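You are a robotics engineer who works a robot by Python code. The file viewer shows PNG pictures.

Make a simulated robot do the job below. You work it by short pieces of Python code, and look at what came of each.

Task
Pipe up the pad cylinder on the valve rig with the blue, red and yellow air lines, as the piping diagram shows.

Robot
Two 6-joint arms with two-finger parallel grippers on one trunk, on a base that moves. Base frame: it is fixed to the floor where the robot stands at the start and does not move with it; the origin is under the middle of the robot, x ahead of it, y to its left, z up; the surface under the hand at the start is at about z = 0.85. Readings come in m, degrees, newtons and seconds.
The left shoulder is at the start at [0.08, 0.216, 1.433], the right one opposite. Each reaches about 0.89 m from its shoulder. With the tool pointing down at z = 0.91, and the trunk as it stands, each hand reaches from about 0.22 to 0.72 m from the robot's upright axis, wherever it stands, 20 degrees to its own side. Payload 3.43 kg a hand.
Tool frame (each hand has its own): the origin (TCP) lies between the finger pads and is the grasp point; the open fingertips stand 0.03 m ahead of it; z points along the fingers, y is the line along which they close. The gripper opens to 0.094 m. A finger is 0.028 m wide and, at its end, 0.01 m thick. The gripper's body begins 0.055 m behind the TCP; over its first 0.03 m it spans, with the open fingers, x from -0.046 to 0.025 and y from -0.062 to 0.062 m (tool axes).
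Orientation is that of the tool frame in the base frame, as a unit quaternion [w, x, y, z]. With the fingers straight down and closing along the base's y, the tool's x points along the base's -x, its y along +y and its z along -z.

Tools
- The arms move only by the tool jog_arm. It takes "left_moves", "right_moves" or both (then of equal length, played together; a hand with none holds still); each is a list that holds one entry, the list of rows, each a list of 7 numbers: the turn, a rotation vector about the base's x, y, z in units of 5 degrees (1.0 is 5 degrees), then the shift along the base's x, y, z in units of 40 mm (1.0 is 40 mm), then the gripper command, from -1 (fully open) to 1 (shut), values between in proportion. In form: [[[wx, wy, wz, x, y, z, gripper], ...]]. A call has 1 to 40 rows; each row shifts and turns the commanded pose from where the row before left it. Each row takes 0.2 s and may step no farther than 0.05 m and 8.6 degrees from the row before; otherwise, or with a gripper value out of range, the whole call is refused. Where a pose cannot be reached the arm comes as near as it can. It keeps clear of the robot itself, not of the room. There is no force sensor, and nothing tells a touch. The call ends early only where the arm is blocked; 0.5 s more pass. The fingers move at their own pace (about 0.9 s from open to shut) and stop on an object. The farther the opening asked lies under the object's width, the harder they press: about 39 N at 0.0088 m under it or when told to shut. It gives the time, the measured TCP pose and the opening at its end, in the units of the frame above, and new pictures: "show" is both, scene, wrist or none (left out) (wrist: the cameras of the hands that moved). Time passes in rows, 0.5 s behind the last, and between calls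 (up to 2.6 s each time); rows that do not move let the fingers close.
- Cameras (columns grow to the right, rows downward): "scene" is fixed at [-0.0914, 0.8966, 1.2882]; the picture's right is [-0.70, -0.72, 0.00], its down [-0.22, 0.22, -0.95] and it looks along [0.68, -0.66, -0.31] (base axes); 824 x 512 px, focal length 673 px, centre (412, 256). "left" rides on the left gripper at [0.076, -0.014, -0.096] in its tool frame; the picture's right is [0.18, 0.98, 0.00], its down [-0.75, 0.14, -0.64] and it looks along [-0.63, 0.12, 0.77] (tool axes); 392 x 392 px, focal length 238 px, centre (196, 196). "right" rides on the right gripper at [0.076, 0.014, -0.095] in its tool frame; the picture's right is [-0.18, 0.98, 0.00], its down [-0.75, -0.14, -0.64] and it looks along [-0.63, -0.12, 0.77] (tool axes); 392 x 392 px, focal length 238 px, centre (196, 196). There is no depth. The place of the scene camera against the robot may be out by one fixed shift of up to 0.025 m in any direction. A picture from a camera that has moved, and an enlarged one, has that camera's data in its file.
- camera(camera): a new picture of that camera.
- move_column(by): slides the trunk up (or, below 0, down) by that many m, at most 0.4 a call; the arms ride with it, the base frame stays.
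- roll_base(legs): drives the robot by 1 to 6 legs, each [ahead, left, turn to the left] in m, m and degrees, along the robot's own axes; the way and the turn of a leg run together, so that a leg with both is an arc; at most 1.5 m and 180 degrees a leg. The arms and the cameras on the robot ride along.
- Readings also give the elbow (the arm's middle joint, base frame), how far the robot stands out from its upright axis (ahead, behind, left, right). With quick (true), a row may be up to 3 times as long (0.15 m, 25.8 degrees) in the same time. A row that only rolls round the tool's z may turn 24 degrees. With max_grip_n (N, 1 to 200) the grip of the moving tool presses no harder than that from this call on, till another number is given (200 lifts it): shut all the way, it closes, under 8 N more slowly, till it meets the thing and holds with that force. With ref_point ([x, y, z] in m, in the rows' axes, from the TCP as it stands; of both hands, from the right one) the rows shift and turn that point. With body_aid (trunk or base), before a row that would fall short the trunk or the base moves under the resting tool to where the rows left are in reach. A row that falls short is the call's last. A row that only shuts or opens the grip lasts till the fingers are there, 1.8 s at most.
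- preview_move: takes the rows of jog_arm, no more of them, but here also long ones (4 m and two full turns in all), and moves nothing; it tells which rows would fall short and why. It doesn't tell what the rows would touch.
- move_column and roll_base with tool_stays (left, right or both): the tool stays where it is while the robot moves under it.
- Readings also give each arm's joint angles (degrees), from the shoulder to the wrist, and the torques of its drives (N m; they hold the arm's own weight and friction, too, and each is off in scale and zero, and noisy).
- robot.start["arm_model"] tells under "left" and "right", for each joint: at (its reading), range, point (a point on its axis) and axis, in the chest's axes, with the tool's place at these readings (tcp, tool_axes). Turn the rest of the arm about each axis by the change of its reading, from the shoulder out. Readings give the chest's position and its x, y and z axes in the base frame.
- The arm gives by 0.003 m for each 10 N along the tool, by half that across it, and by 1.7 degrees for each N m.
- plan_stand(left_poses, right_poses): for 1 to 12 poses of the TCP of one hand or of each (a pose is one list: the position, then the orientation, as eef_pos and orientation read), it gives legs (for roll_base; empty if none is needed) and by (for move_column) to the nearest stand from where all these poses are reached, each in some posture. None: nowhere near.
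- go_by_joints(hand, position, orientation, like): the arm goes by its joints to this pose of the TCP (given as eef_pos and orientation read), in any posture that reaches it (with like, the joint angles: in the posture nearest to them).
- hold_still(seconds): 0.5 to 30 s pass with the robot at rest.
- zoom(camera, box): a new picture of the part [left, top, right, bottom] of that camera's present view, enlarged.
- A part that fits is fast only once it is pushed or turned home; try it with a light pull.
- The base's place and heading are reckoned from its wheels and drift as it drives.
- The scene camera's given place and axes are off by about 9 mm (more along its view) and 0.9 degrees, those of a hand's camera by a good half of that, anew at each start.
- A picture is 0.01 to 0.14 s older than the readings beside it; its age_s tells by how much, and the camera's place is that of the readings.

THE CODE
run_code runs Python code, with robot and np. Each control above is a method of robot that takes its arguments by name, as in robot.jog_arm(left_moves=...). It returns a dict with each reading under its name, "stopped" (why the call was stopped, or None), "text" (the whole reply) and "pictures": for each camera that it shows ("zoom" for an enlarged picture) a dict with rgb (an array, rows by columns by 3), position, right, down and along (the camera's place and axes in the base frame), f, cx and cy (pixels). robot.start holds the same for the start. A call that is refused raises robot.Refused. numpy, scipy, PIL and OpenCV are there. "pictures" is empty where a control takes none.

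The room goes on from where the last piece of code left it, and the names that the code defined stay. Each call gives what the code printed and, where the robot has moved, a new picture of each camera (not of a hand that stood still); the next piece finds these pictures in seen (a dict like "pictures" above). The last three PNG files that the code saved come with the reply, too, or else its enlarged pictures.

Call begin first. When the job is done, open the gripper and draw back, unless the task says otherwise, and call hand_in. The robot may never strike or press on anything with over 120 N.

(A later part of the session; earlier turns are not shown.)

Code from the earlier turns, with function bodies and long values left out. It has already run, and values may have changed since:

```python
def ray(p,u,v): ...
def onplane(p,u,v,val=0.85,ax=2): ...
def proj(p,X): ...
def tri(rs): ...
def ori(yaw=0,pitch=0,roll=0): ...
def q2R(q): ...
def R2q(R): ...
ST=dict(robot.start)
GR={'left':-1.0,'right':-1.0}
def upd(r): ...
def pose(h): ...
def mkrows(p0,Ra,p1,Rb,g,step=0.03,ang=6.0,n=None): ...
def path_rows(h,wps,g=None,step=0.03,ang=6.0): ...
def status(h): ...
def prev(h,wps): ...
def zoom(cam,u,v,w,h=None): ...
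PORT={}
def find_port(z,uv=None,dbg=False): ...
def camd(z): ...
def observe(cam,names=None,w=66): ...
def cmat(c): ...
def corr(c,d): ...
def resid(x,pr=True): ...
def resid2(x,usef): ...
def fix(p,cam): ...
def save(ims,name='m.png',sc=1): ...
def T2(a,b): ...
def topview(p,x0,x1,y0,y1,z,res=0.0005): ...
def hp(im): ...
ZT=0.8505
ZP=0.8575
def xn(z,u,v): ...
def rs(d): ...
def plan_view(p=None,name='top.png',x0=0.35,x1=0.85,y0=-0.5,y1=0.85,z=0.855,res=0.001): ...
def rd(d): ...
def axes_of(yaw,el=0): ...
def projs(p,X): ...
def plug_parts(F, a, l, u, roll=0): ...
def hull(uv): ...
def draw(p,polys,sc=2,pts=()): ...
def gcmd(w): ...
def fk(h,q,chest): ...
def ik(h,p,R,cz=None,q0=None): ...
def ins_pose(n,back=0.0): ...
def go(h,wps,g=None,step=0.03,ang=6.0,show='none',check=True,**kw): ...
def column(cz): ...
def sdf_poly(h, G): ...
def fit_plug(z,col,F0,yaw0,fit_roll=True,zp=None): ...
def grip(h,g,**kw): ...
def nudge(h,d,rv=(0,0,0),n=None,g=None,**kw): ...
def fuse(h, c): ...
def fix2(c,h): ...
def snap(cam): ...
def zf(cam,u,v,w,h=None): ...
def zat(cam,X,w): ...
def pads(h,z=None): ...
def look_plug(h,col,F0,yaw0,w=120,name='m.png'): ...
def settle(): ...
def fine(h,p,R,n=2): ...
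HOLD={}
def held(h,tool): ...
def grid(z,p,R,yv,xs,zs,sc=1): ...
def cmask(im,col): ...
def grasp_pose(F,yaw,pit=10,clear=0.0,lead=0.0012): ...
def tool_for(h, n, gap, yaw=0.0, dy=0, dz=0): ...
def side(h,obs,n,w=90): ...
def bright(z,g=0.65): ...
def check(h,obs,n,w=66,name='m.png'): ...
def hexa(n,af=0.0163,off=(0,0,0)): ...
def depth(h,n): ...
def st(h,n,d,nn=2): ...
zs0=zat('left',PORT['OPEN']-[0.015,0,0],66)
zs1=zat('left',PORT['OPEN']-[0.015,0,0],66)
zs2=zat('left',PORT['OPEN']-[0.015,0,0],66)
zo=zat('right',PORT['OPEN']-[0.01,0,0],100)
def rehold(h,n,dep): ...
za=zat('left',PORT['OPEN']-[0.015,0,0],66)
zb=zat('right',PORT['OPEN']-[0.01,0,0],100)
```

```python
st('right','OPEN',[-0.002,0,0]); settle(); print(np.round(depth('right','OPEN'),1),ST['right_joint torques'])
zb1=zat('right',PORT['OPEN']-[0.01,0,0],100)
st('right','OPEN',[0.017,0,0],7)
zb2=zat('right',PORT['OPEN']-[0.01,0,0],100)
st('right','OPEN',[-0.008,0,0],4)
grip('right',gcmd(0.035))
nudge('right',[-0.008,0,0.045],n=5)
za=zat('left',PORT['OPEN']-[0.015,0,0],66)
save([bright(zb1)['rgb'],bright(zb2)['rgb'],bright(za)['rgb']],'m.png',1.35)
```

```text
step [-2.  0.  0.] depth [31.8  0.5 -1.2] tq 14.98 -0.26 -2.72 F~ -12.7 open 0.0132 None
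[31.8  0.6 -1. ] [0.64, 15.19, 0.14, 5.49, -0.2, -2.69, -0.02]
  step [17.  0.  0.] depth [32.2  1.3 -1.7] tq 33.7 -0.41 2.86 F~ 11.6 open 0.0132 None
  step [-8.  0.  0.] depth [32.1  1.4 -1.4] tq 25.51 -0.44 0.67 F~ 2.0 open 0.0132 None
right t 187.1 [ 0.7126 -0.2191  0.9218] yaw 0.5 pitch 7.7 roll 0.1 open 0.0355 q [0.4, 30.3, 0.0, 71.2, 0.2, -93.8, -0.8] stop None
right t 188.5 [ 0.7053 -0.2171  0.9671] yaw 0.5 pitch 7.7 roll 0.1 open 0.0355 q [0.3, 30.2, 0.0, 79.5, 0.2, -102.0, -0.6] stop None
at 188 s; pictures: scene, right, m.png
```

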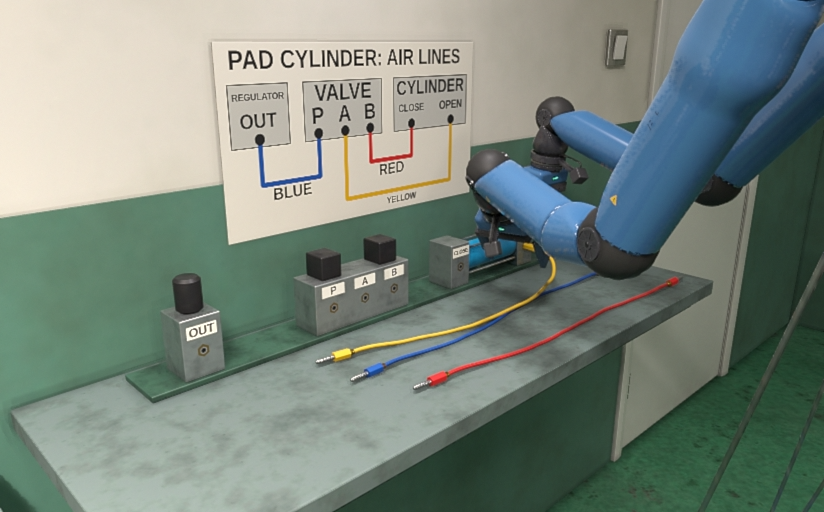

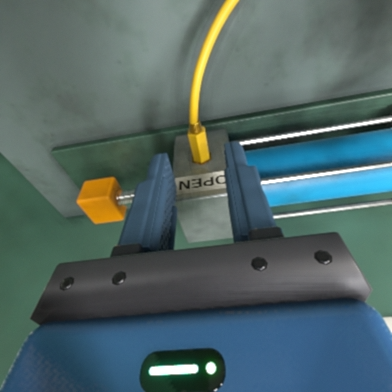

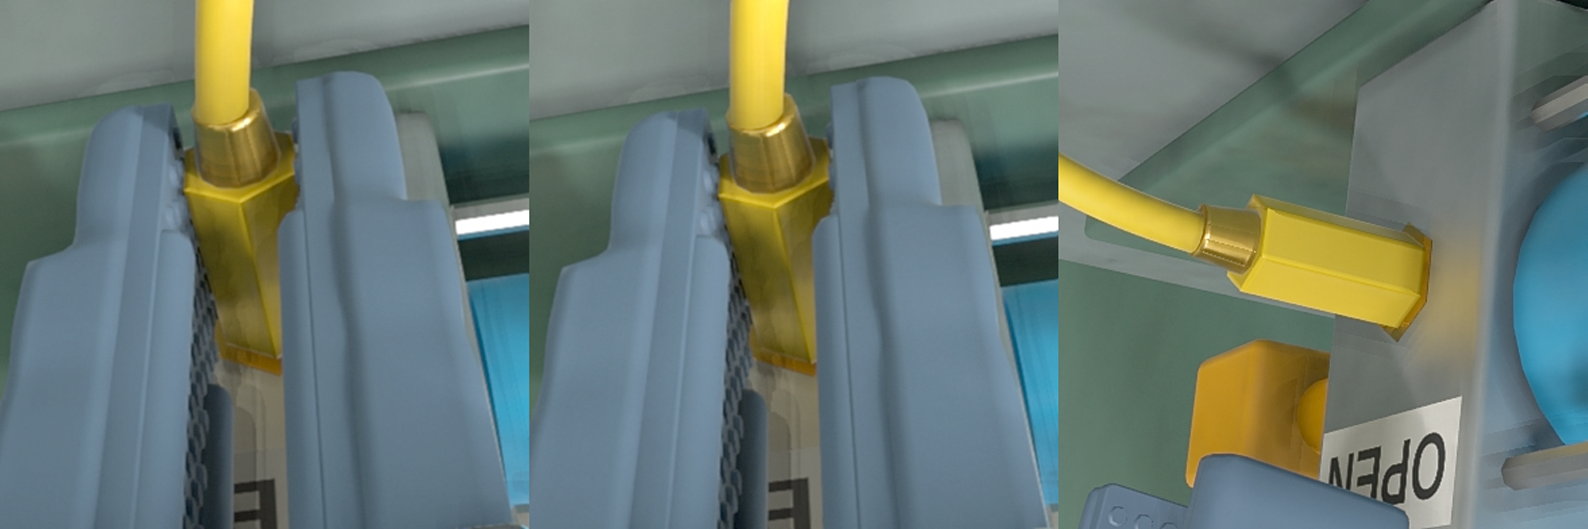

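```python
go('right',[([0.66,-0.22,0.98],ori(0,15)),([0.60,-0.25,1.0],ori(0,20))])
go('left',[([0.62,0.05,0.98],ori(-60,35)),([0.58,0.25,1.0],ori(0,25)),([0.58,0.30,0.96],ori(45,15))])
plan_view()
f=snap('right'); plan_view(f,'top2.png',x0=0.4,x1=0.8,y0=-0.5,y1=0.1)
```

```text
right t 190.0 [ 0.5982 -0.2489  1.    ] yaw -0.3 pitch 20.0 roll -0.3 open 0.0355 q [5.1, 9.6, 0.0, 115.4, 1.4, -105.0, -4.1] stop None
left t 195.2 [0.5819 0.3018 0.9604] yaw 44.8 pitch 14.9 roll 0.2 open 0.0938 q [7.0, 9.9, 0.0, 108.4, -9.5, -106.3, 34.1] stop None
at 195 s; pictures: scene, right, left, top.png, top2.png
```

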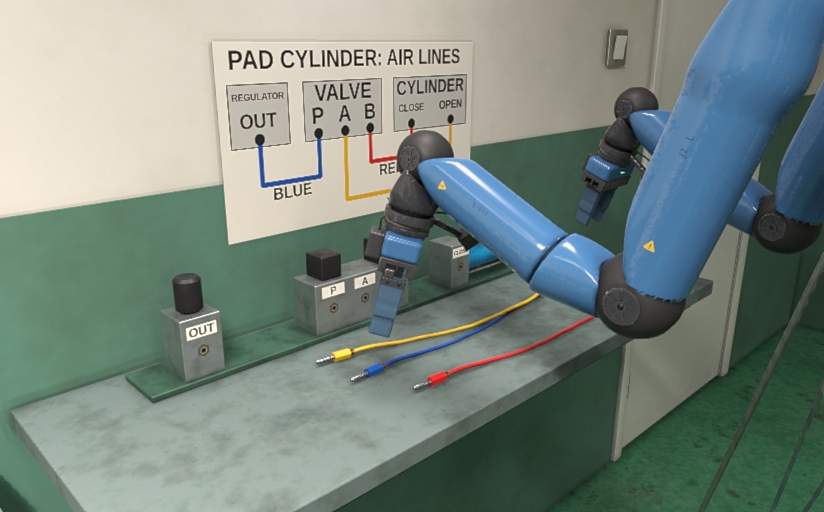

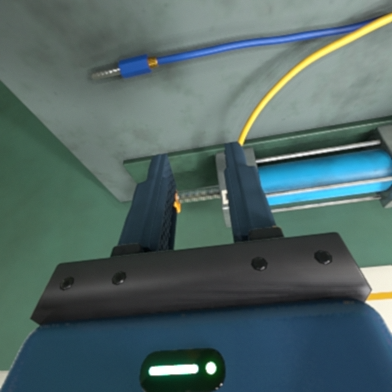

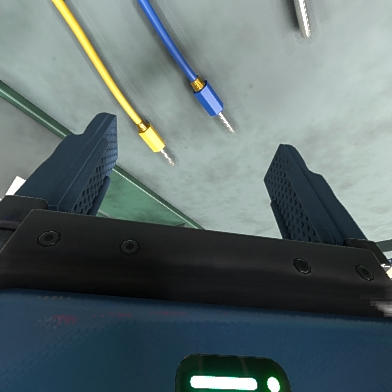

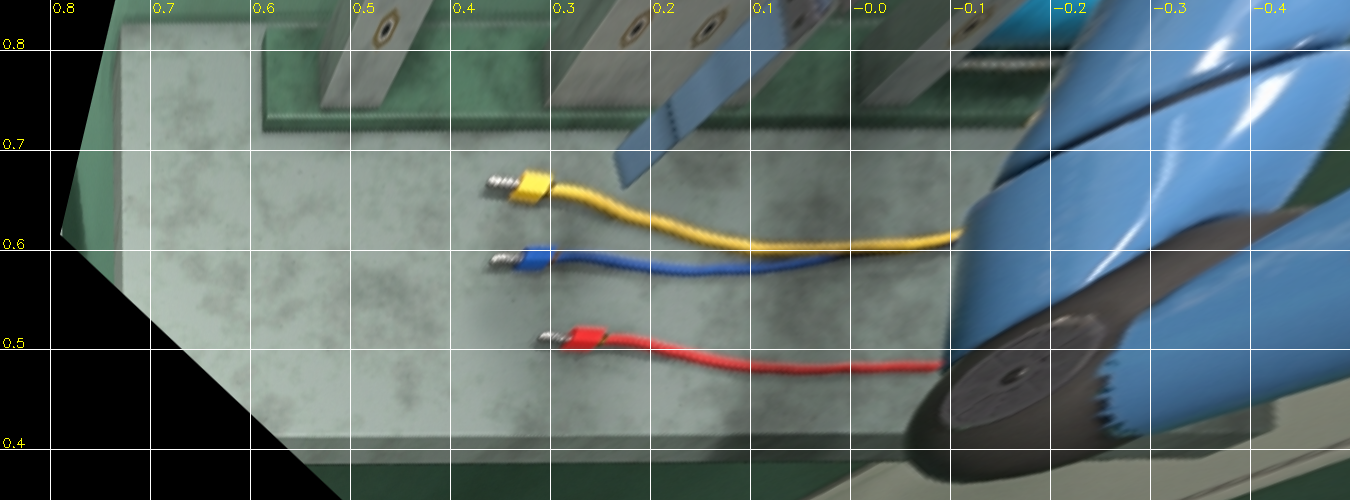

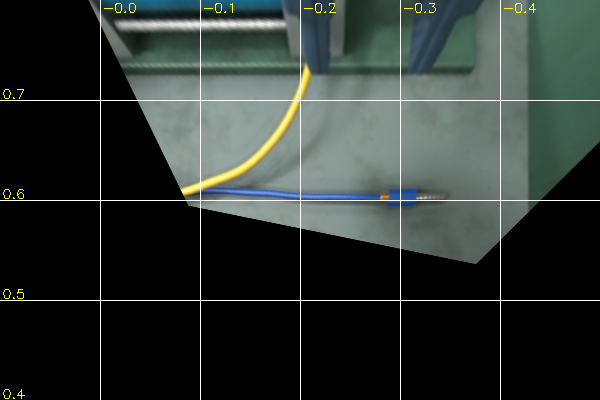

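```python
def grasp_pose(F,yaw,pit=10,clear=0.0003,lead=0.0042):
    a,l,u=axes_of(yaw); s,c=np.sin(np.radians(pit)),np.cos(np.radians(pit))
    p=np.array(F)-a*(0.030*s+0.014*c+lead); p[2]=ZT+clear+0.030*c+0.014*s
    return p,ori(yaw,pit)
YOFF={'right':-0.0008,'left':0.0}
def hover(h,col,F,yaw,pit=10,w=0.045,via=()):
    p,R=grasp_pose(F,yaw,pit); go(h,list(via)+[(p+[0,0,0.035],R)],g=gcmd(w))
    return look_plug(h,col,F,yaw,name='hover_%s.png'%h)
def pick(h,col,F,yaw,pit=10,lift=0.02,lead=0.0042):
    def tgt(F,yaw):
        p,R=grasp_pose(F,yaw,pit,lead=lead); return p-R[:,1]*YOFF[h],R
    p,R=tgt(F,yaw); go(h,[(p+[0,0,0.005],R)],step=0.012)
    z=zat(h,F,110); F,yaw,ro=fit_plug(z,col,F,yaw); p,R=tgt(F,yaw); fine(h,p+[0,0,0.002],R)
    z=zat(h,F,110); F,yaw,ro=fit_plug(z,col,F,yaw); p,R=tgt(F,yaw); fine(h,p,R); settle()
    z=zat(h,F,100); F,yaw,ro=fit_plug(z,col,F,yaw); pt,Rt=z['tool']; p,R=tgt(F,yaw)
    print('before closing: off target mm',np.round((pt-p)*1000,1),'F',F,yaw,'roll',ro)
    im0=draw(z,list(plug_parts(F,*axes_of(yaw),roll=ro)))
    if np.linalg.norm(pt-p)>0.004: save([im0],'m.png'); raise RuntimeError('off')
    Ft=Rt.T@(F-pt); Ft[1]=YOFF[h]; at=Rt.T@axes_of(yaw)[0]; at[1]=0; at/=np.linalg.norm(at); HOLD[h]=(Ft,at); print('HOLD',HOLD[h])
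    grip(h,1.0); nudge(h,[0,0,lift])
    z=zat(h,held(h,pose(h))[0],100); save([im0,draw(bright(z),list(plug_parts(*held(h,z['tool']))))],'m.png')
    if ST[h+'_opening']<0.011: raise RuntimeError('lost')
column(1.43)
Fb,yb=hover('right','blue',np.array([0.603,-0.316,ZP]),-90,via=[([0.60,-0.29,0.96],ori(-60,12))])
```

```text
chest [0.0719, 0.0002, 1.4304] None
right t 200.1 [ 0.6025 -0.2931  0.9194] yaw -90.1 pitch 9.7 roll 0.2 open 0.0454 q [5.5, 15.7, 0.0, 86.3, -9.9, -100.7, 82.8] stop None
plug [ 0.5997 -0.315   0.8575] -89.1 -3.4
at 200 s; pictures: scene, right, left, hover_right.png
```

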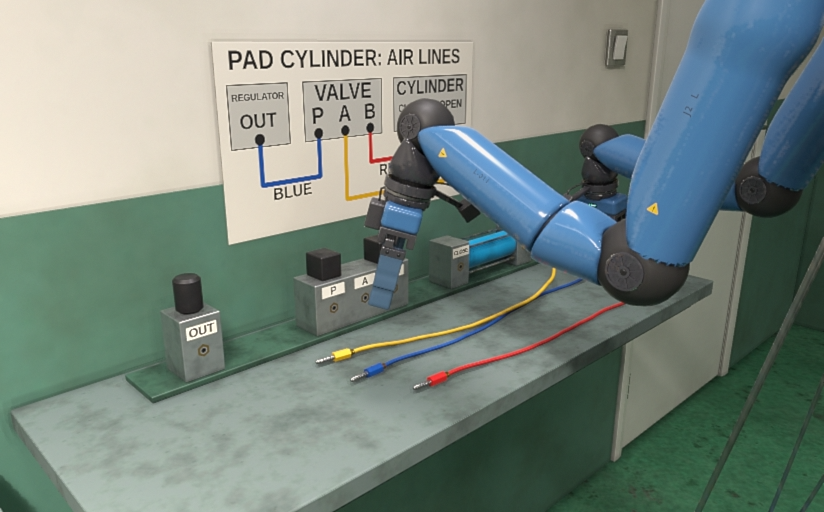

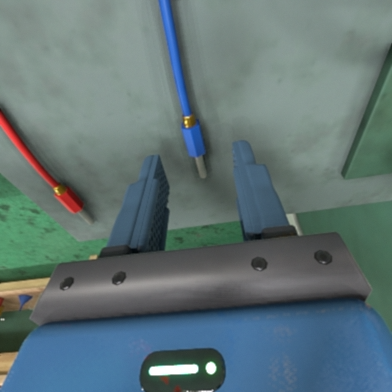

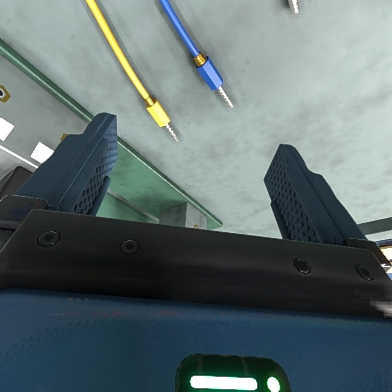

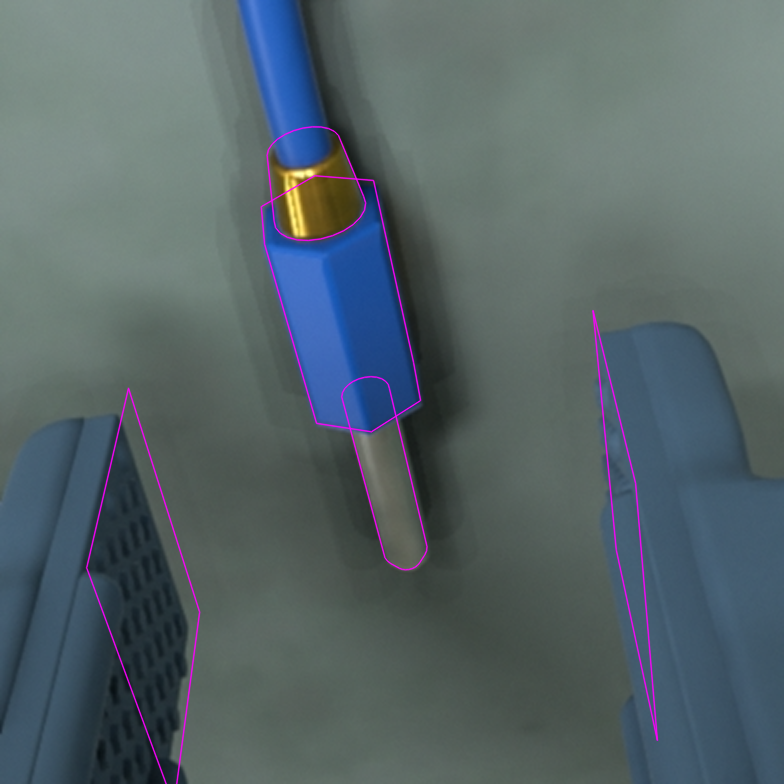

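```python
pick('right','blue',Fb,yb,lift=0.012)
go('right',[([0.52,-0.295,0.897],ori(-95,10))],step=0.015)
plan_view()
```

```text
right t 201.2 [ 0.5995 -0.2927  0.8875] yaw -89.1 pitch 9.9 roll 0.1 open 0.0454 q [5.4, 15.0, 0.0, 81.7, -9.8, -95.5, 82.8] stop None
fine [ 0.1  1.6 -3.2] [-0.15  0.09 -0.11]
right t 201.9 [ 0.6006 -0.2902  0.8846] yaw -89.2 pitch 10.4 roll 0.2 open 0.0454 q [4.9, 15.0, 0.0, 81.2, -10.3, -94.9, 83.3] stop None
fine [-0.1  0.9 -1.6] [ 0.32  0.2  -0.26]
right t 202.6 [ 0.601  -0.29    0.8836] yaw -89.1 pitch 10.0 roll -0.2 open 0.0454 q [5.0, 15.3, 0.0, 80.4, -9.9, -94.9, 83.2] stop None
before closing: off target mm [0.7 0.2 0.3] F [ 0.6002 -0.3132  0.8575] -89.24373973601467 roll -4.438939070846801
HOLD (array([-0.0186, -0.0008,  0.0293]), array([-0.9851,  0.    ,  0.1718]))
right t 204.3 [ 0.6003 -0.2902  0.8826] yaw -89.6 pitch 10.0 roll -0.3 open 0.0133 q [4.9, 15.4, 0.0, 80.4, -9.9, -95.1, 83.8] stop None
right t 205.1 [ 0.6015 -0.2887  0.8958] yaw -89.6 pitch 10.0 roll -0.3 open 0.0133 q [4.9, 15.4, 0.0, 82.3, -10.0, -97.1, 83.5] stop None
right t 206.8 [ 0.5176 -0.2939  0.8973] yaw -94.9 pitch 9.9 roll -0.1 open 0.0133 q [6.8, 2.6, 0.0, 99.3, -10.2, -101.5, 86.1] stop None
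at 207 s; pictures: scene, right, m.png, top.png
```

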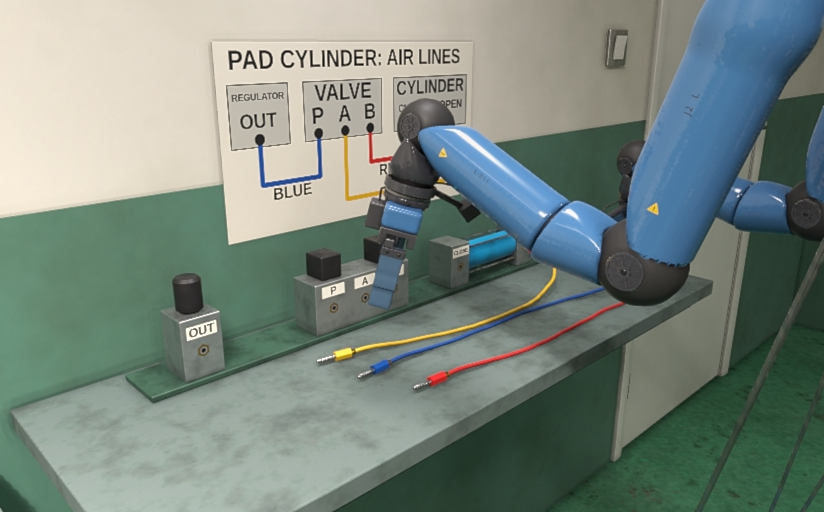

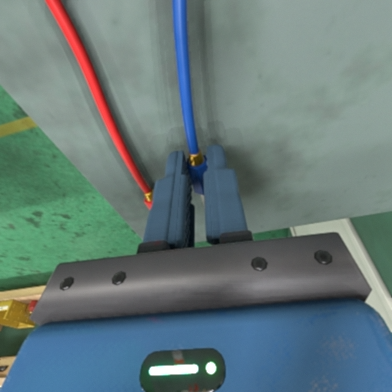

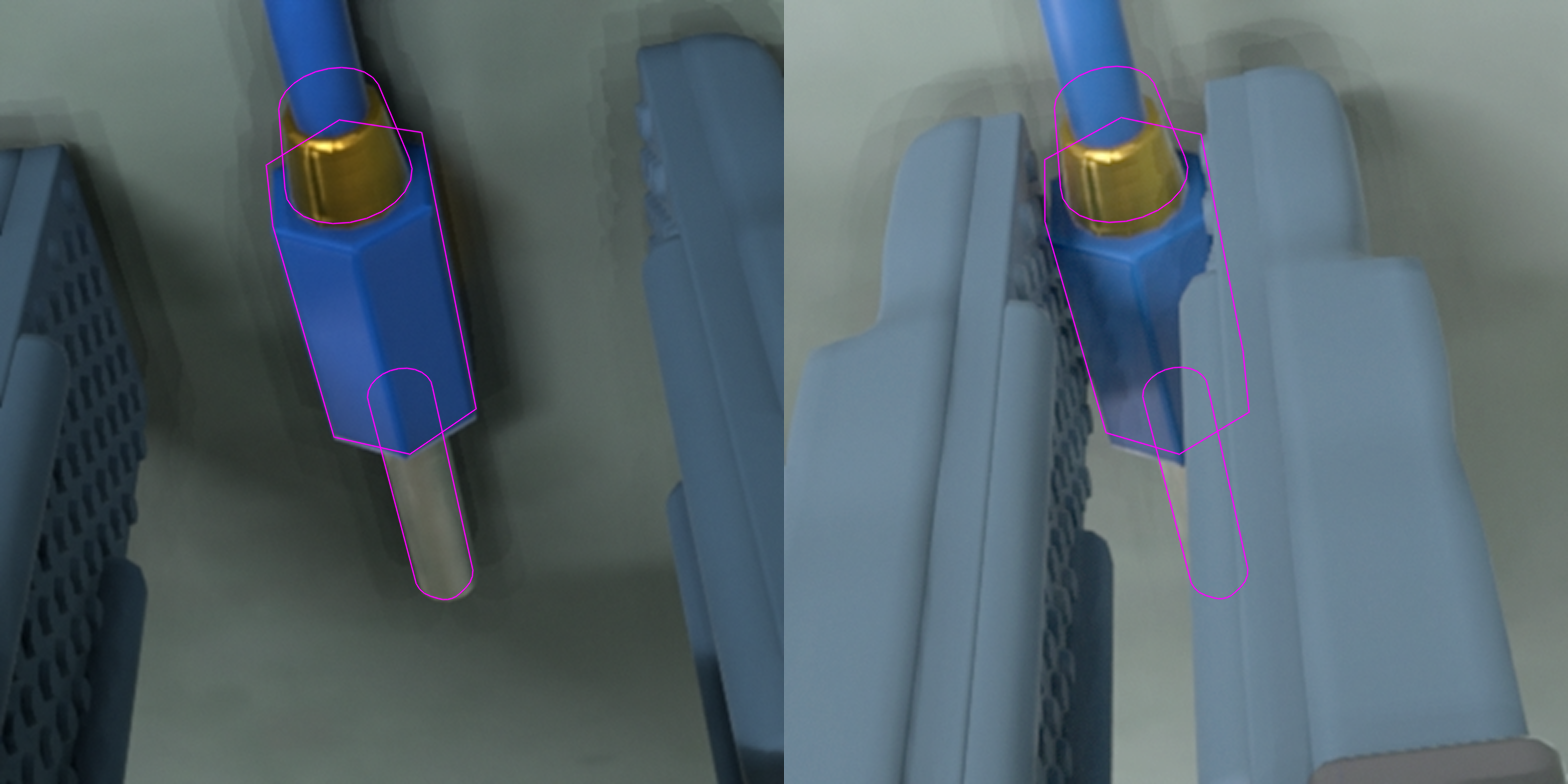

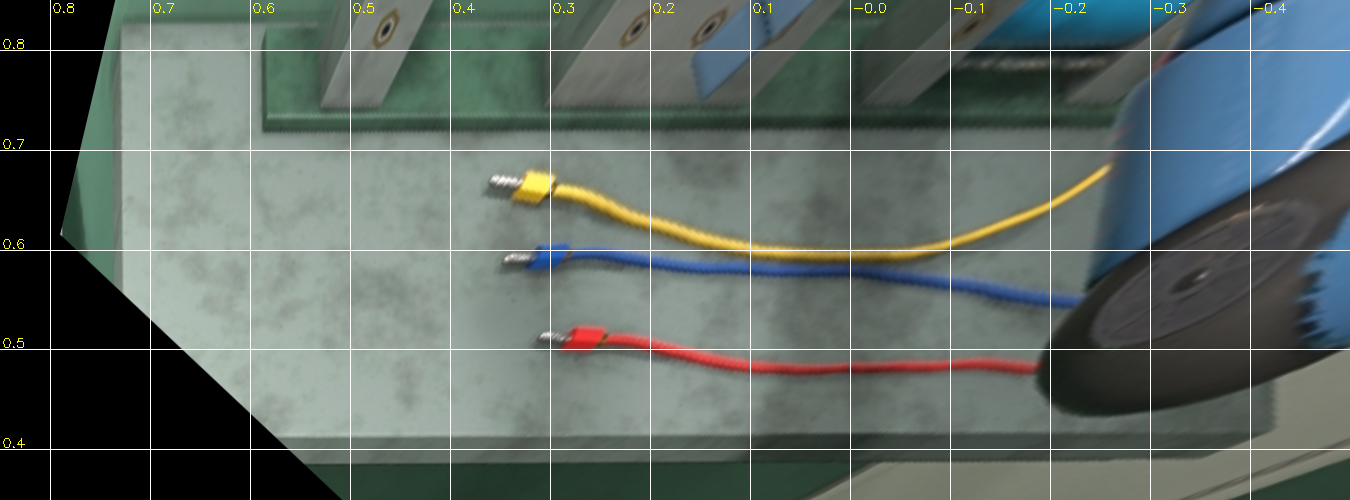

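```python
Fl,yl=hover('left','blue',np.array([0.588,0.318,ZP]),93,pit=13,via=[([0.585,0.30,0.95],ori(80,13))])
```

```text
left t 208.9 [0.5923 0.2924 0.9172] yaw 93.0 pitch 13.4 roll 0.2 open 0.0453 q [3.7, 14.3, 0.0, 87.7, -13.7, -101.6, 86.5] stop None
plug [0.5892 0.323  0.8575] 93.3 4.3
at 209 s; pictures: scene, left, hover_left.png
```

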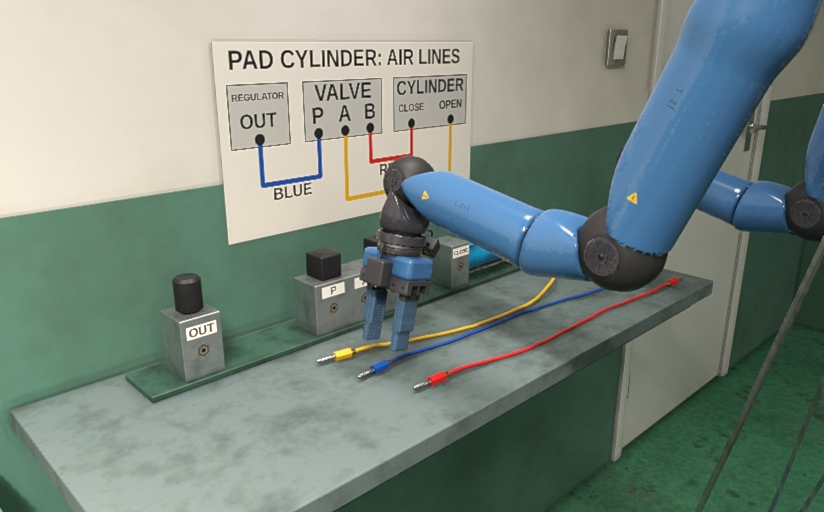

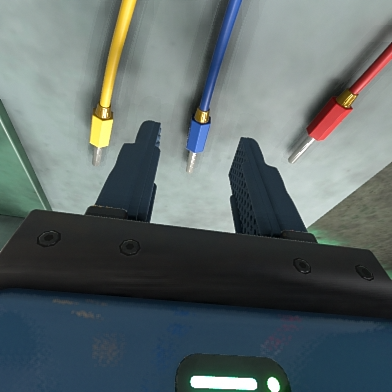

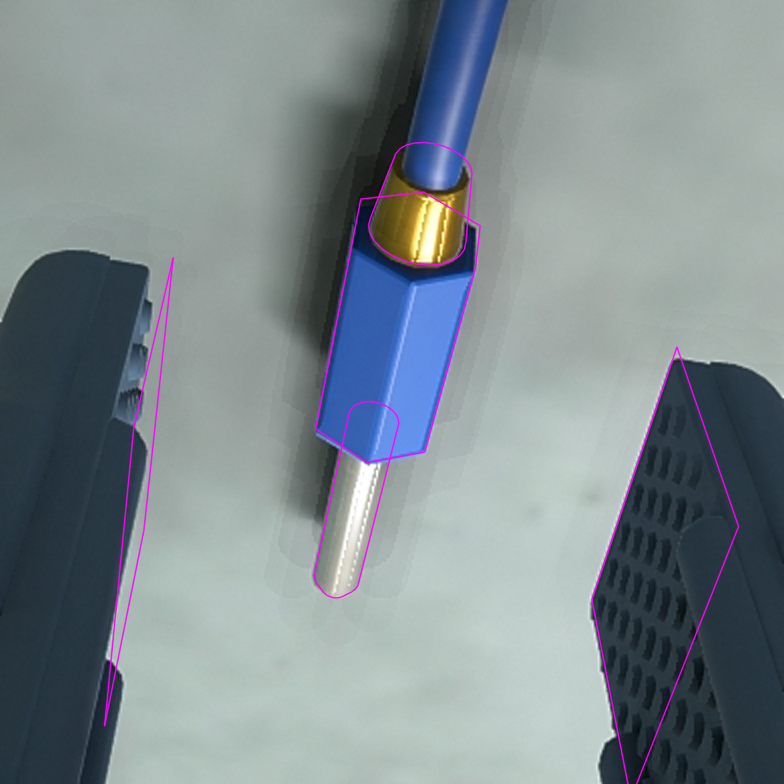

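```python
YOFF['left']=-0.001
pick('left','blue',Fl,yl,pit=12,lift=0.015)
```

```text
left t 210.0 [0.5868 0.2988 0.8898] yaw 93.5 pitch 12.0 roll -0.4 open 0.0453 q [5.2, 13.4, 0.0, 83.8, -12.2, -96.3, 86.9] stop None
fine [ 1.1  1.7 -4.4] [-0.12  0.35 -0.29]
left t 210.7 [0.5888 0.3004 0.8843] yaw 93.1 pitch 11.7 roll 0.0 open 0.0453 q [5.6, 13.8, 0.0, 82.7, -11.8, -95.8, 86.2] stop None
fine [ 0.5 -1.6 -1. ] [ 0.29 -0.06  0.06]
left t 211.6 [0.5895 0.2993 0.8835] yaw 92.9 pitch 11.9 roll 0.0 open 0.0453 q [5.5, 13.9, 0.0, 82.3, -11.8, -95.6, 86.3] stop None
before closing: off target mm [ 0.5 -0.1  0.6] F [0.5885 0.3237 0.8575] 93.25647573488783 roll 4.6868944586833665
HOLD (array([-0.0184, -0.001 ,  0.0306]), array([-0.9789,  0.    ,  0.2044]))
left t 213.2 [0.5894 0.2989 0.883 ] yaw 93.1 pitch 12.0 roll -0.2 open 0.0133 q [5.3, 13.7, 0.0, 82.4, -12.1, -95.3, 86.6] stop None
left t 214.0 [0.5885 0.2984 0.8986] yaw 93.1 pitch 12.0 roll -0.2 open 0.0133 q [5.3, 13.7, 0.0, 85.2, -12.1, -98.0, 85.9] stop None
at 214 s; pictures: scene, left, m.png
```

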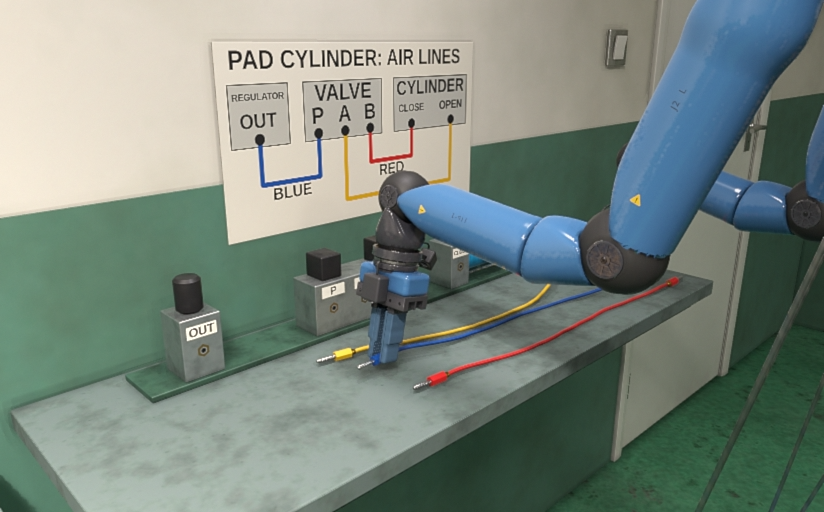

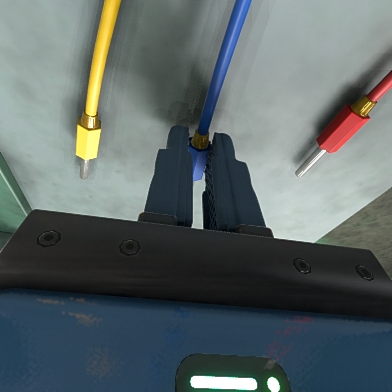

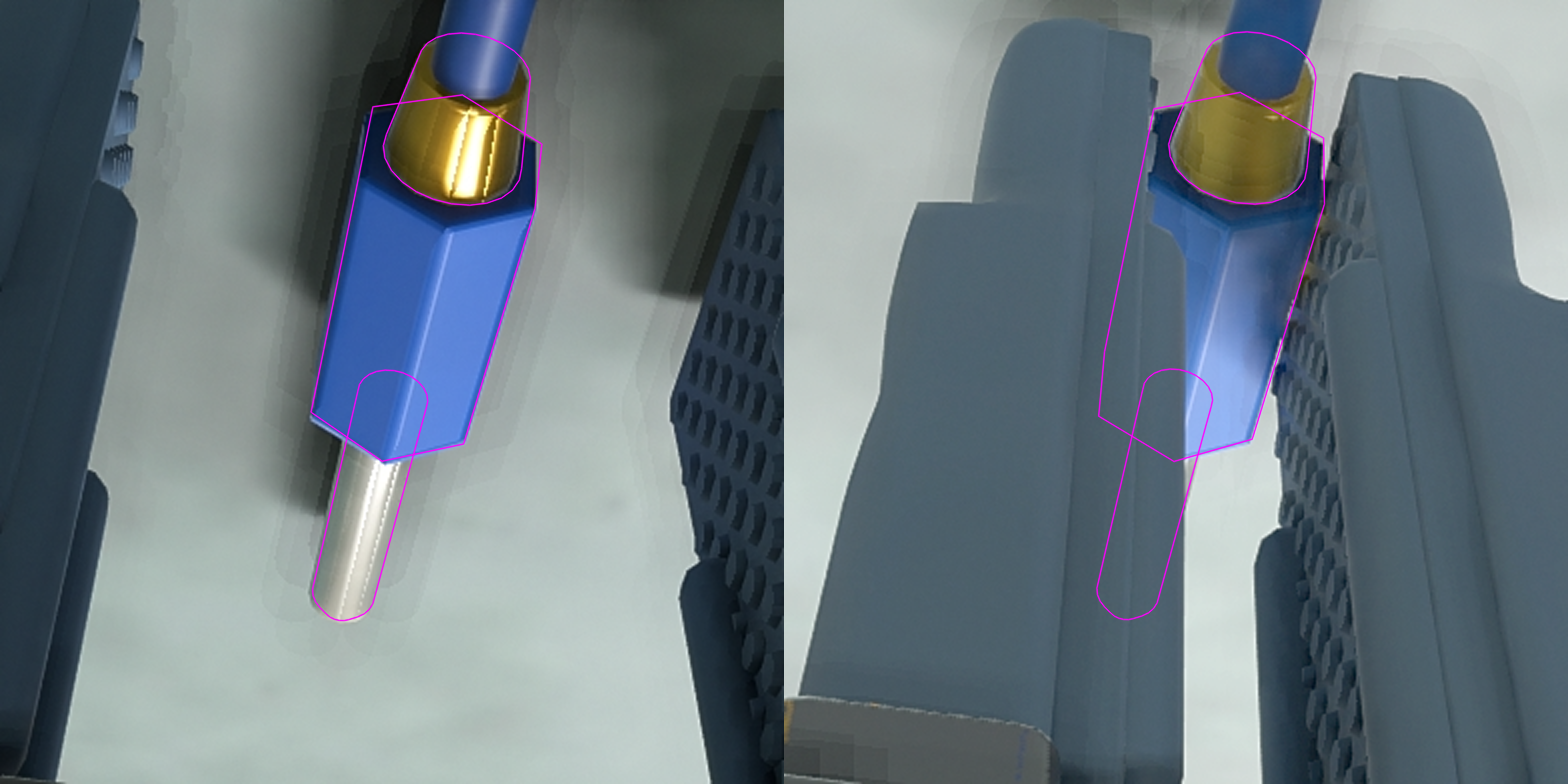

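```python
def go2(wl,wr,step=0.02,ang=5):
    pl,Rl=pose('left'); pr,Rr=pose('right'); L=[];Rw=[]
    for (a,Ra),(b,Rb) in zip(wl,wr):
        n=max(len(mkrows(pl,Rl,a,Ra,0,step,ang)),len(mkrows(pr,Rr,b,Rb,0,step,ang)))
        L+=mkrows(pl,Rl,a,Ra,GR['left'],n=n); Rw+=mkrows(pr,Rr,b,Rb,GR['right'],n=n); pl,Rl,pr,Rr=np.array(a),Ra,np.array(b),Rb
    t=robot.preview_move(left_moves=[L],right_moves=[Rw])['text']
    if 'fall short' in t: raise RuntimeError(t)
    r=upd(robot.jog_arm(left_moves=[L],right_moves=[Rw])); status('left'); status('right')
go2([([0.555,0.37,0.905],ori(92,12)),([0.555,0.535,0.905],ori(85,12))],[([0.518,-0.225,0.897],ori(-93,10)),([0.52,-0.055,0.897],ori(-91,10))])
plan_view()
```

```text
left t 217.2 [0.5563 0.5358 0.9063] yaw 85.4 pitch 11.9 roll 0.2 open 0.0133 q [34.7, 22.0, 0.0, 74.6, -9.3, -89.1, 50.3] stop None
right t 217.2 [ 0.5208 -0.0577  0.8965] yaw -91.3 pitch 10.1 roll 0.3 open 0.0133 q [-27.8, 9.9, 0.0, 90.1, -9.2, -104.5, 117.1] stop None
at 217 s; pictures: scene, right, left, top.png
```

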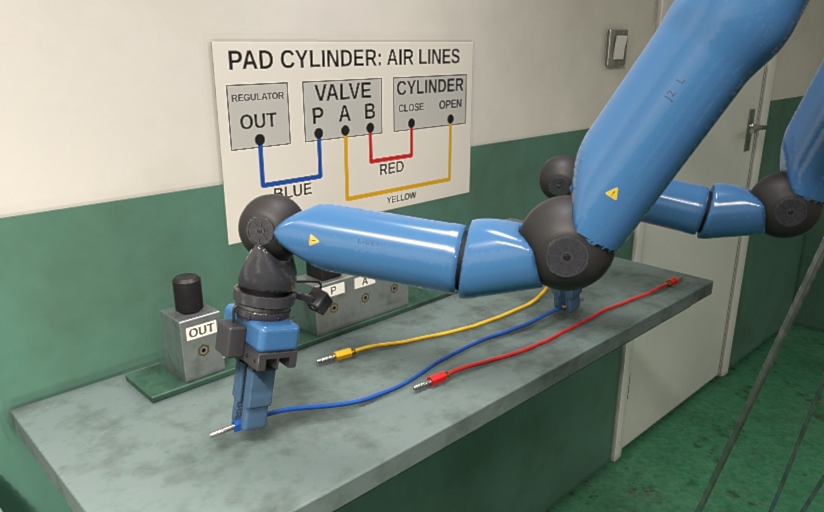

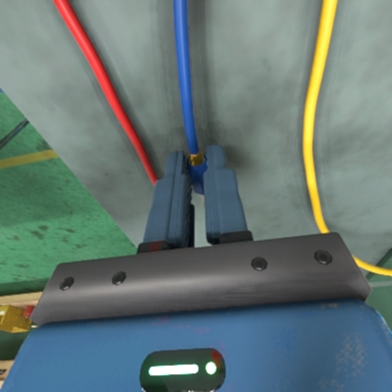

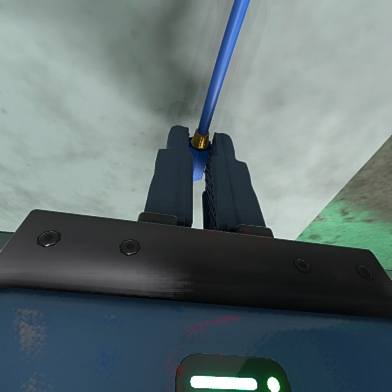

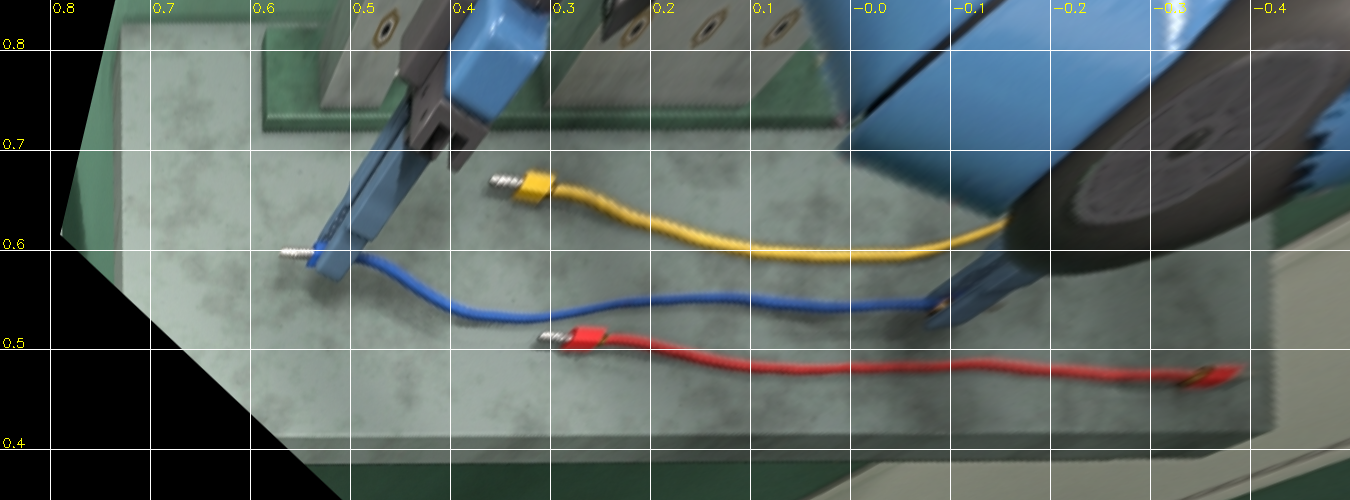

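```python
go('right',[([0.52,-0.056,0.8838],ori(-91,10))],step=0.005)
grip('right',gcmd(0.035))
go('right',[([0.52,-0.056,0.93],ori(-91,10)),([0.56,-0.2,0.97],ori(-45,15))])
p,R=tool_for('left','OUT',0.02); print(p,ik('left',p,R))
go('left',[([0.60,0.53,0.92],ori(45,12)),([0.64,0.515,p[2]],ori(10,12)),(p,R)],step=0.015,ang=5)
p,R=tool_for('left','OUT',0.006); fine('left',p,R); settle()
zs,zo,tool=check('left','scene','OUT')
```

```text
right t 218.4 [ 0.52   -0.0555  0.8828] yaw -90.8 pitch 10.1 roll 0.2 open 0.0133 q [-28.0, 9.8, 0.0, 87.9, -9.2, -102.2, 117.2] stop None
right t 219.1 [ 0.5206 -0.0551  0.884 ] yaw -90.7 pitch 9.7 roll -0.1 open 0.0356 q [-27.8, 9.9, 0.0, 87.9, -8.7, -102.5, 117.0] stop None
right t 221.5 [ 0.5588 -0.2014  0.9685] yaw -45.0 pitch 15.1 roll -0.2 open 0.0356 q [-8.2, 5.0, 0.0, 108.8, -12.6, -104.4, 49.0] stop None
[0.6559 0.5075 0.927 ] (array([ 32.,  33.,   0.,  60.,   6., -83., -32.]), 0.0, array([0.344, 0.337, 1.147]))
left t 225.7 [0.6535 0.5085 0.9252] yaw 0.1 pitch 11.7 roll -0.2 open 0.0133 q [32.5, 32.9, 0.0, 60.3, 6.6, -83.3, -32.5] stop None
fine [15.5 -1.2  1.8] [ 0.28 -0.02 -0.09]
left t 226.9 [0.6695 0.507  0.9279] yaw 0.2 pitch 11.7 roll -0.3 open 0.0133 q [31.5, 35.5, 0.0, 56.2, 6.4, -81.7, -31.6] stop None
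model tip - port (mm) [-5.9 -0.1  1.4] axis [1.     0.0038 0.0008]
at 227 s; pictures: scene, right, left
```

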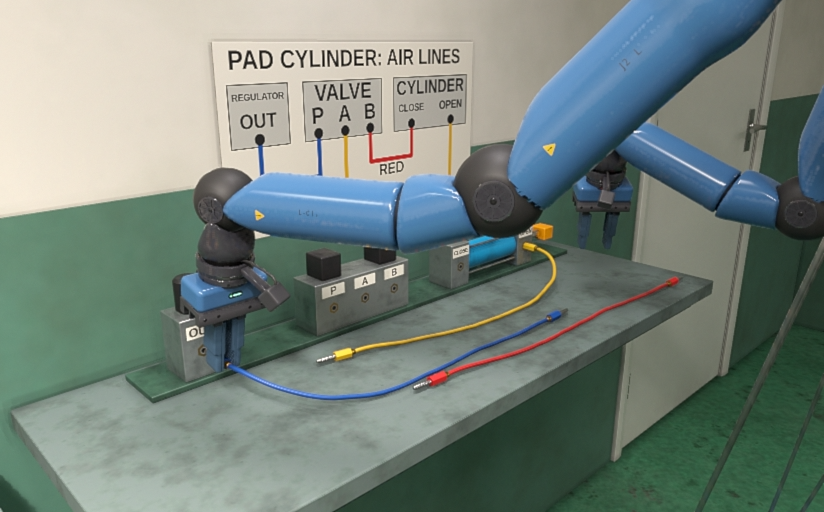

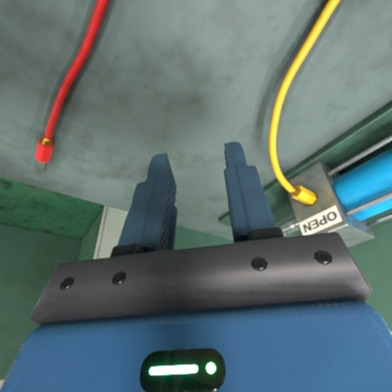

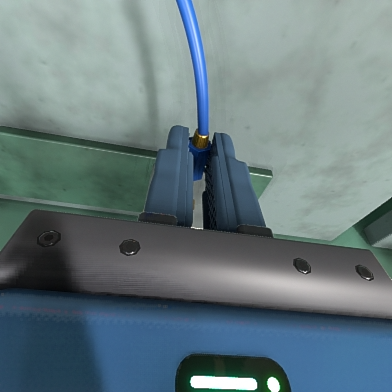

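```python
def crop(z,c,w,sc):
    q=dict(z); l=int(c[0]-w/2); t=int(c[1]-w/2); l=max(l,0); t=max(t,0); q['rgb']=z['rgb'][t:t+w,l:l+w]; q['cx']=z['cx']-l; q['cy']=z['cy']-t; return q
def check(h,obs,n,w=66,name='m.png'):
    tool=snap(h)['tool']; F,a,l,u=held(h,tool); tipp=F+0.03*a
    print('model tip - port (mm)',np.round((tipp-PORT[n])*1000,1),'axis',a)
    X=PORT[n]-np.array([0.012,0,0])
    zs=zat(obs,X,w if obs!='scene' else 138); sc=2
    if obs=='scene': zs=crop(zs,proj(zs,X),260,3); sc=3
    zo=zat(h,F+[0.005,0,0],110)
    save([draw(bright(zs),list(plug_parts(F,a,l,u))[1:2]+[hexa(n)],sc=sc,pts=[PORT[n]]),draw(bright(zo),list(plug_parts(F,a,l,u))+[hexa(n)],pts=[PORT[n]])],name)
    return zs,zo,tool
zs,zo,tool=check('left','scene','OUT',name='c1.png')
```

```text
model tip - port (mm) [-5.9 -0.1  1.4] axis [1.     0.0038 0.0008]
at 227 s; pictures: c1.png
```

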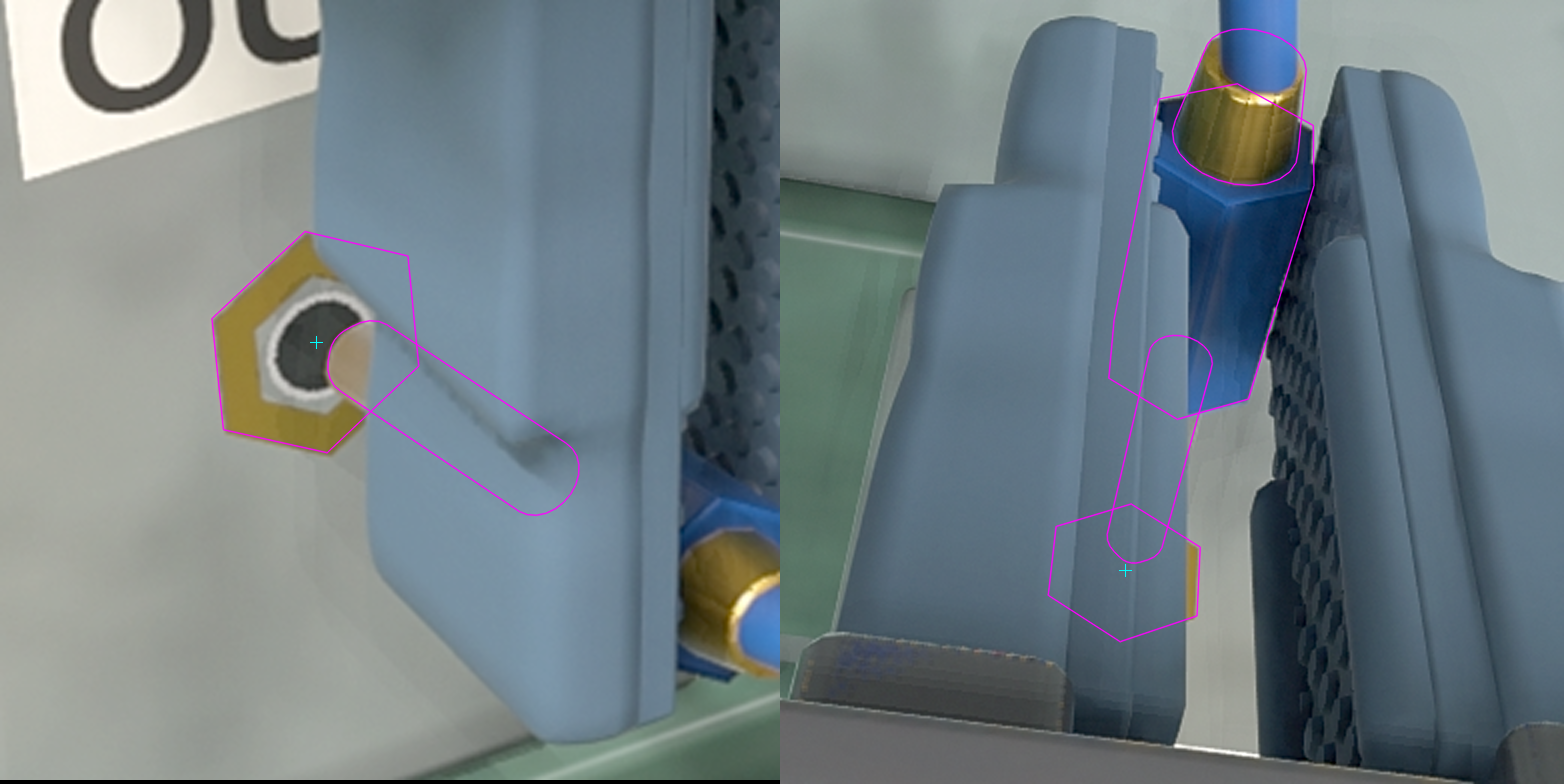

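```python
nudge('left',[0.003,0,-0.0012],n=2); settle()
zs,zo,tool=check('left','scene','OUT',name='c2.png'); print(ST['left_joint torques'])
```

```text
left t 228.1 [0.6726 0.5073 0.9247] yaw 0.2 pitch 11.7 roll -0.3 open 0.0133 q [31.3, 36.1, 0.0, 54.8, 6.4, -80.9, -31.5] stop None
model tip - port (mm) [-3.4 -0.3 -1. ] axis [1.     0.0039 0.0012]
[-0.43, 15.72, 0.35, 5.96, 0.22, 0.19, -0.04]
at 229 s; pictures: scene, left, c2.png
```

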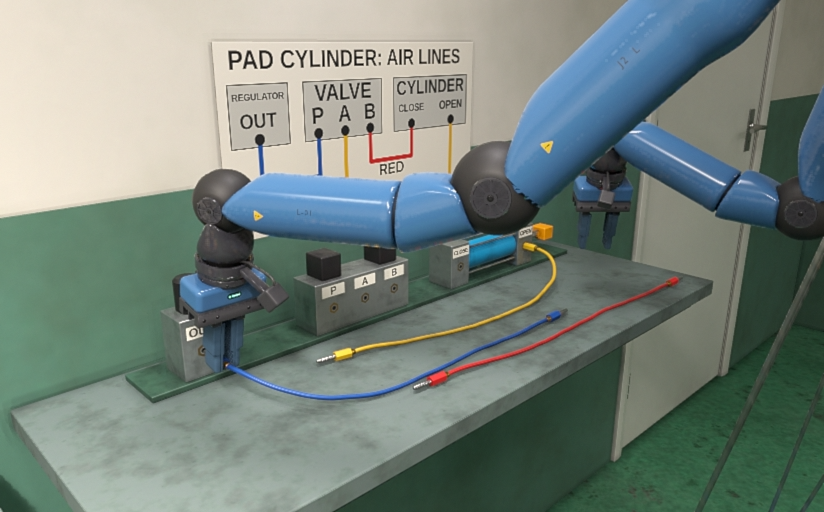

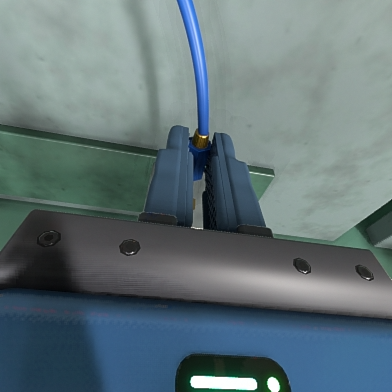

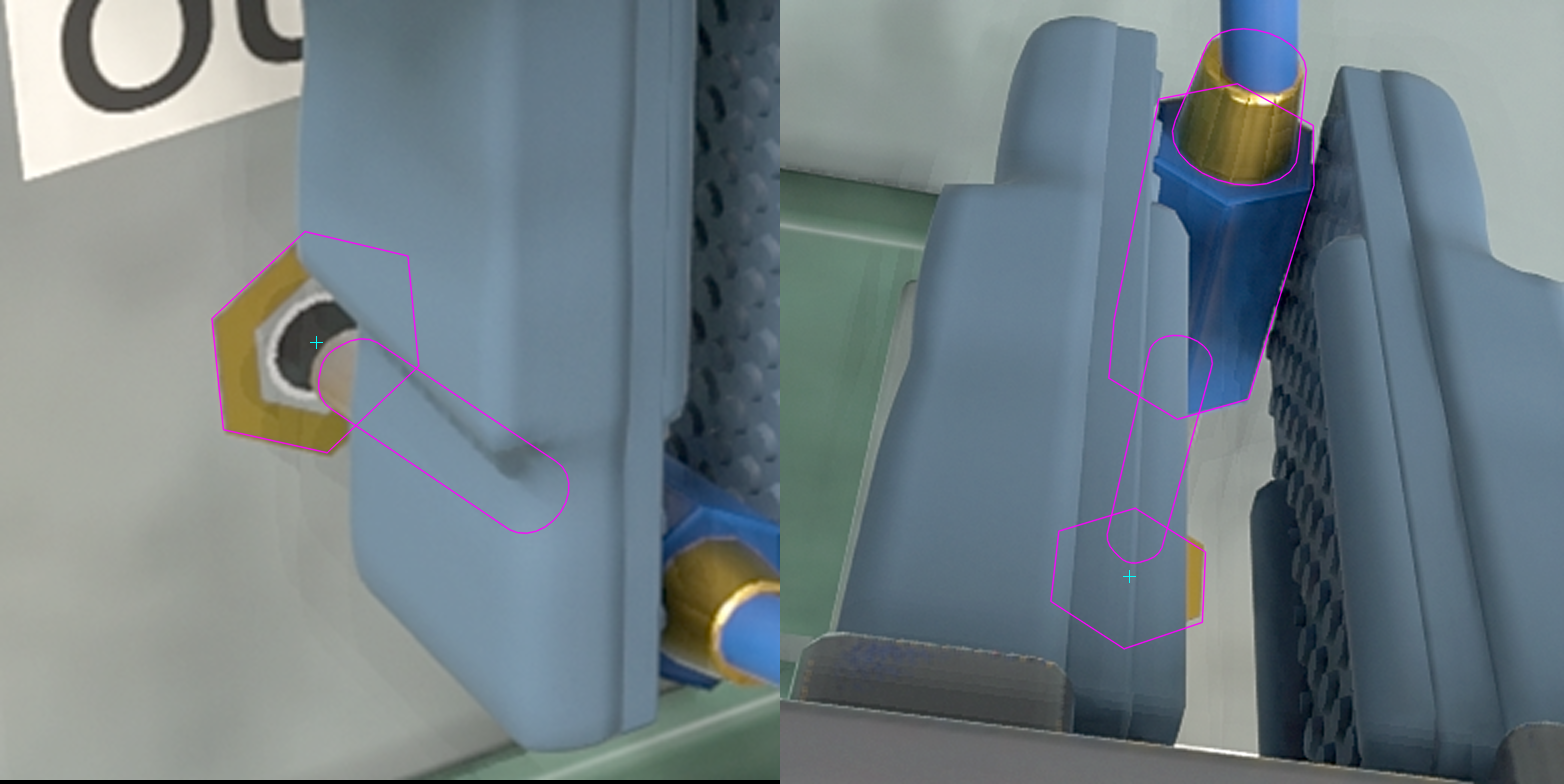

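```python
def lever(h):
    q=ST[h+'_joint angles']; chest=np.array(ST['chest position']); 
    def Fp(q):
        p,R,_=fk(h,q,chest); return p+R@HOLD[h][0]
    q2=list(q); q2[5]+=0.1; return (Fp(q2)-Fp(q))[0]/np.radians(0.1)
TZ={}
def st(h,n,d,nn=2):
    r=upd(robot.jog_arm(**{h+'_moves':[[[0,0,0,*map(float,np.array(d)/nn/0.04),float(GR[h])]]*nn]})); tq=ST[h+'_joint torques']; dd=depth(h,n); Fx=(tq[5]-TZ[h])/lever(h)
    print('  step',np.round(np.array(d)*1000,1),'depth',np.round(dd,1),'tq',tq[1],tq[4],tq[5],'F~',round(Fx,1),'open',ST[h+'_opening'],r['stopped']); return dd,Fx
def feed(h,n,first=(0,0),upto=17):
    TZ[h]=ST[h+'_joint torques'][5]; print('lever',lever(h))
    dd,Fx=st(h,n,[0.005,first[0],first[1]],4)
    for i in range(10):
        if Fx>(4.5 if dd[0]<6 else 8) or dd[0]>upto: break
        dd,Fx=st(h,n,[0.004,0,0],3)
    return dd,Fx
dd,Fx=feed('left','OUT',(0.0001,0.0003))
zs,zo,tool=check('left','scene','OUT',name='c3.png')
```

```text
lever 0.19291429297563328
  step [5.  0.1 0.3] depth [ 2.4 -0.   1. ] tq 16.58 0.31 0.1 F~ -0.5 open 0.0133 None
  step [4. 0. 0.] depth [ 5.9 -0.9 -1. ] tq 15.26 0.18 0.18 F~ -0.1 open 0.0133 None
  step [4. 0. 0.] depth [ 9.7 -1.5 -0.8] tq 17.46 0.04 0.54 F~ 1.8 open 0.0133 None
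  step [4. 0. 0.] depth [11.8  0.  -0.5] tq 19.06 0.31 1.24 F~ 5.4 open 0.0133 None
  step [4. 0. 0.] depth [16.2 -0.1 -0.5] tq 18.67 0.39 0.98 F~ 4.1 open 0.0133 None
  step [4. 0. 0.] depth [18.3  0.5 -0.1] tq 19.14 0.63 1.38 F~ 6.1 open 0.0133 None
model tip - port (mm) [18.3  0.5 -0.1] axis [ 1.      0.0002 -0.0017]
at 234 s; pictures: scene, left, c3.png
```

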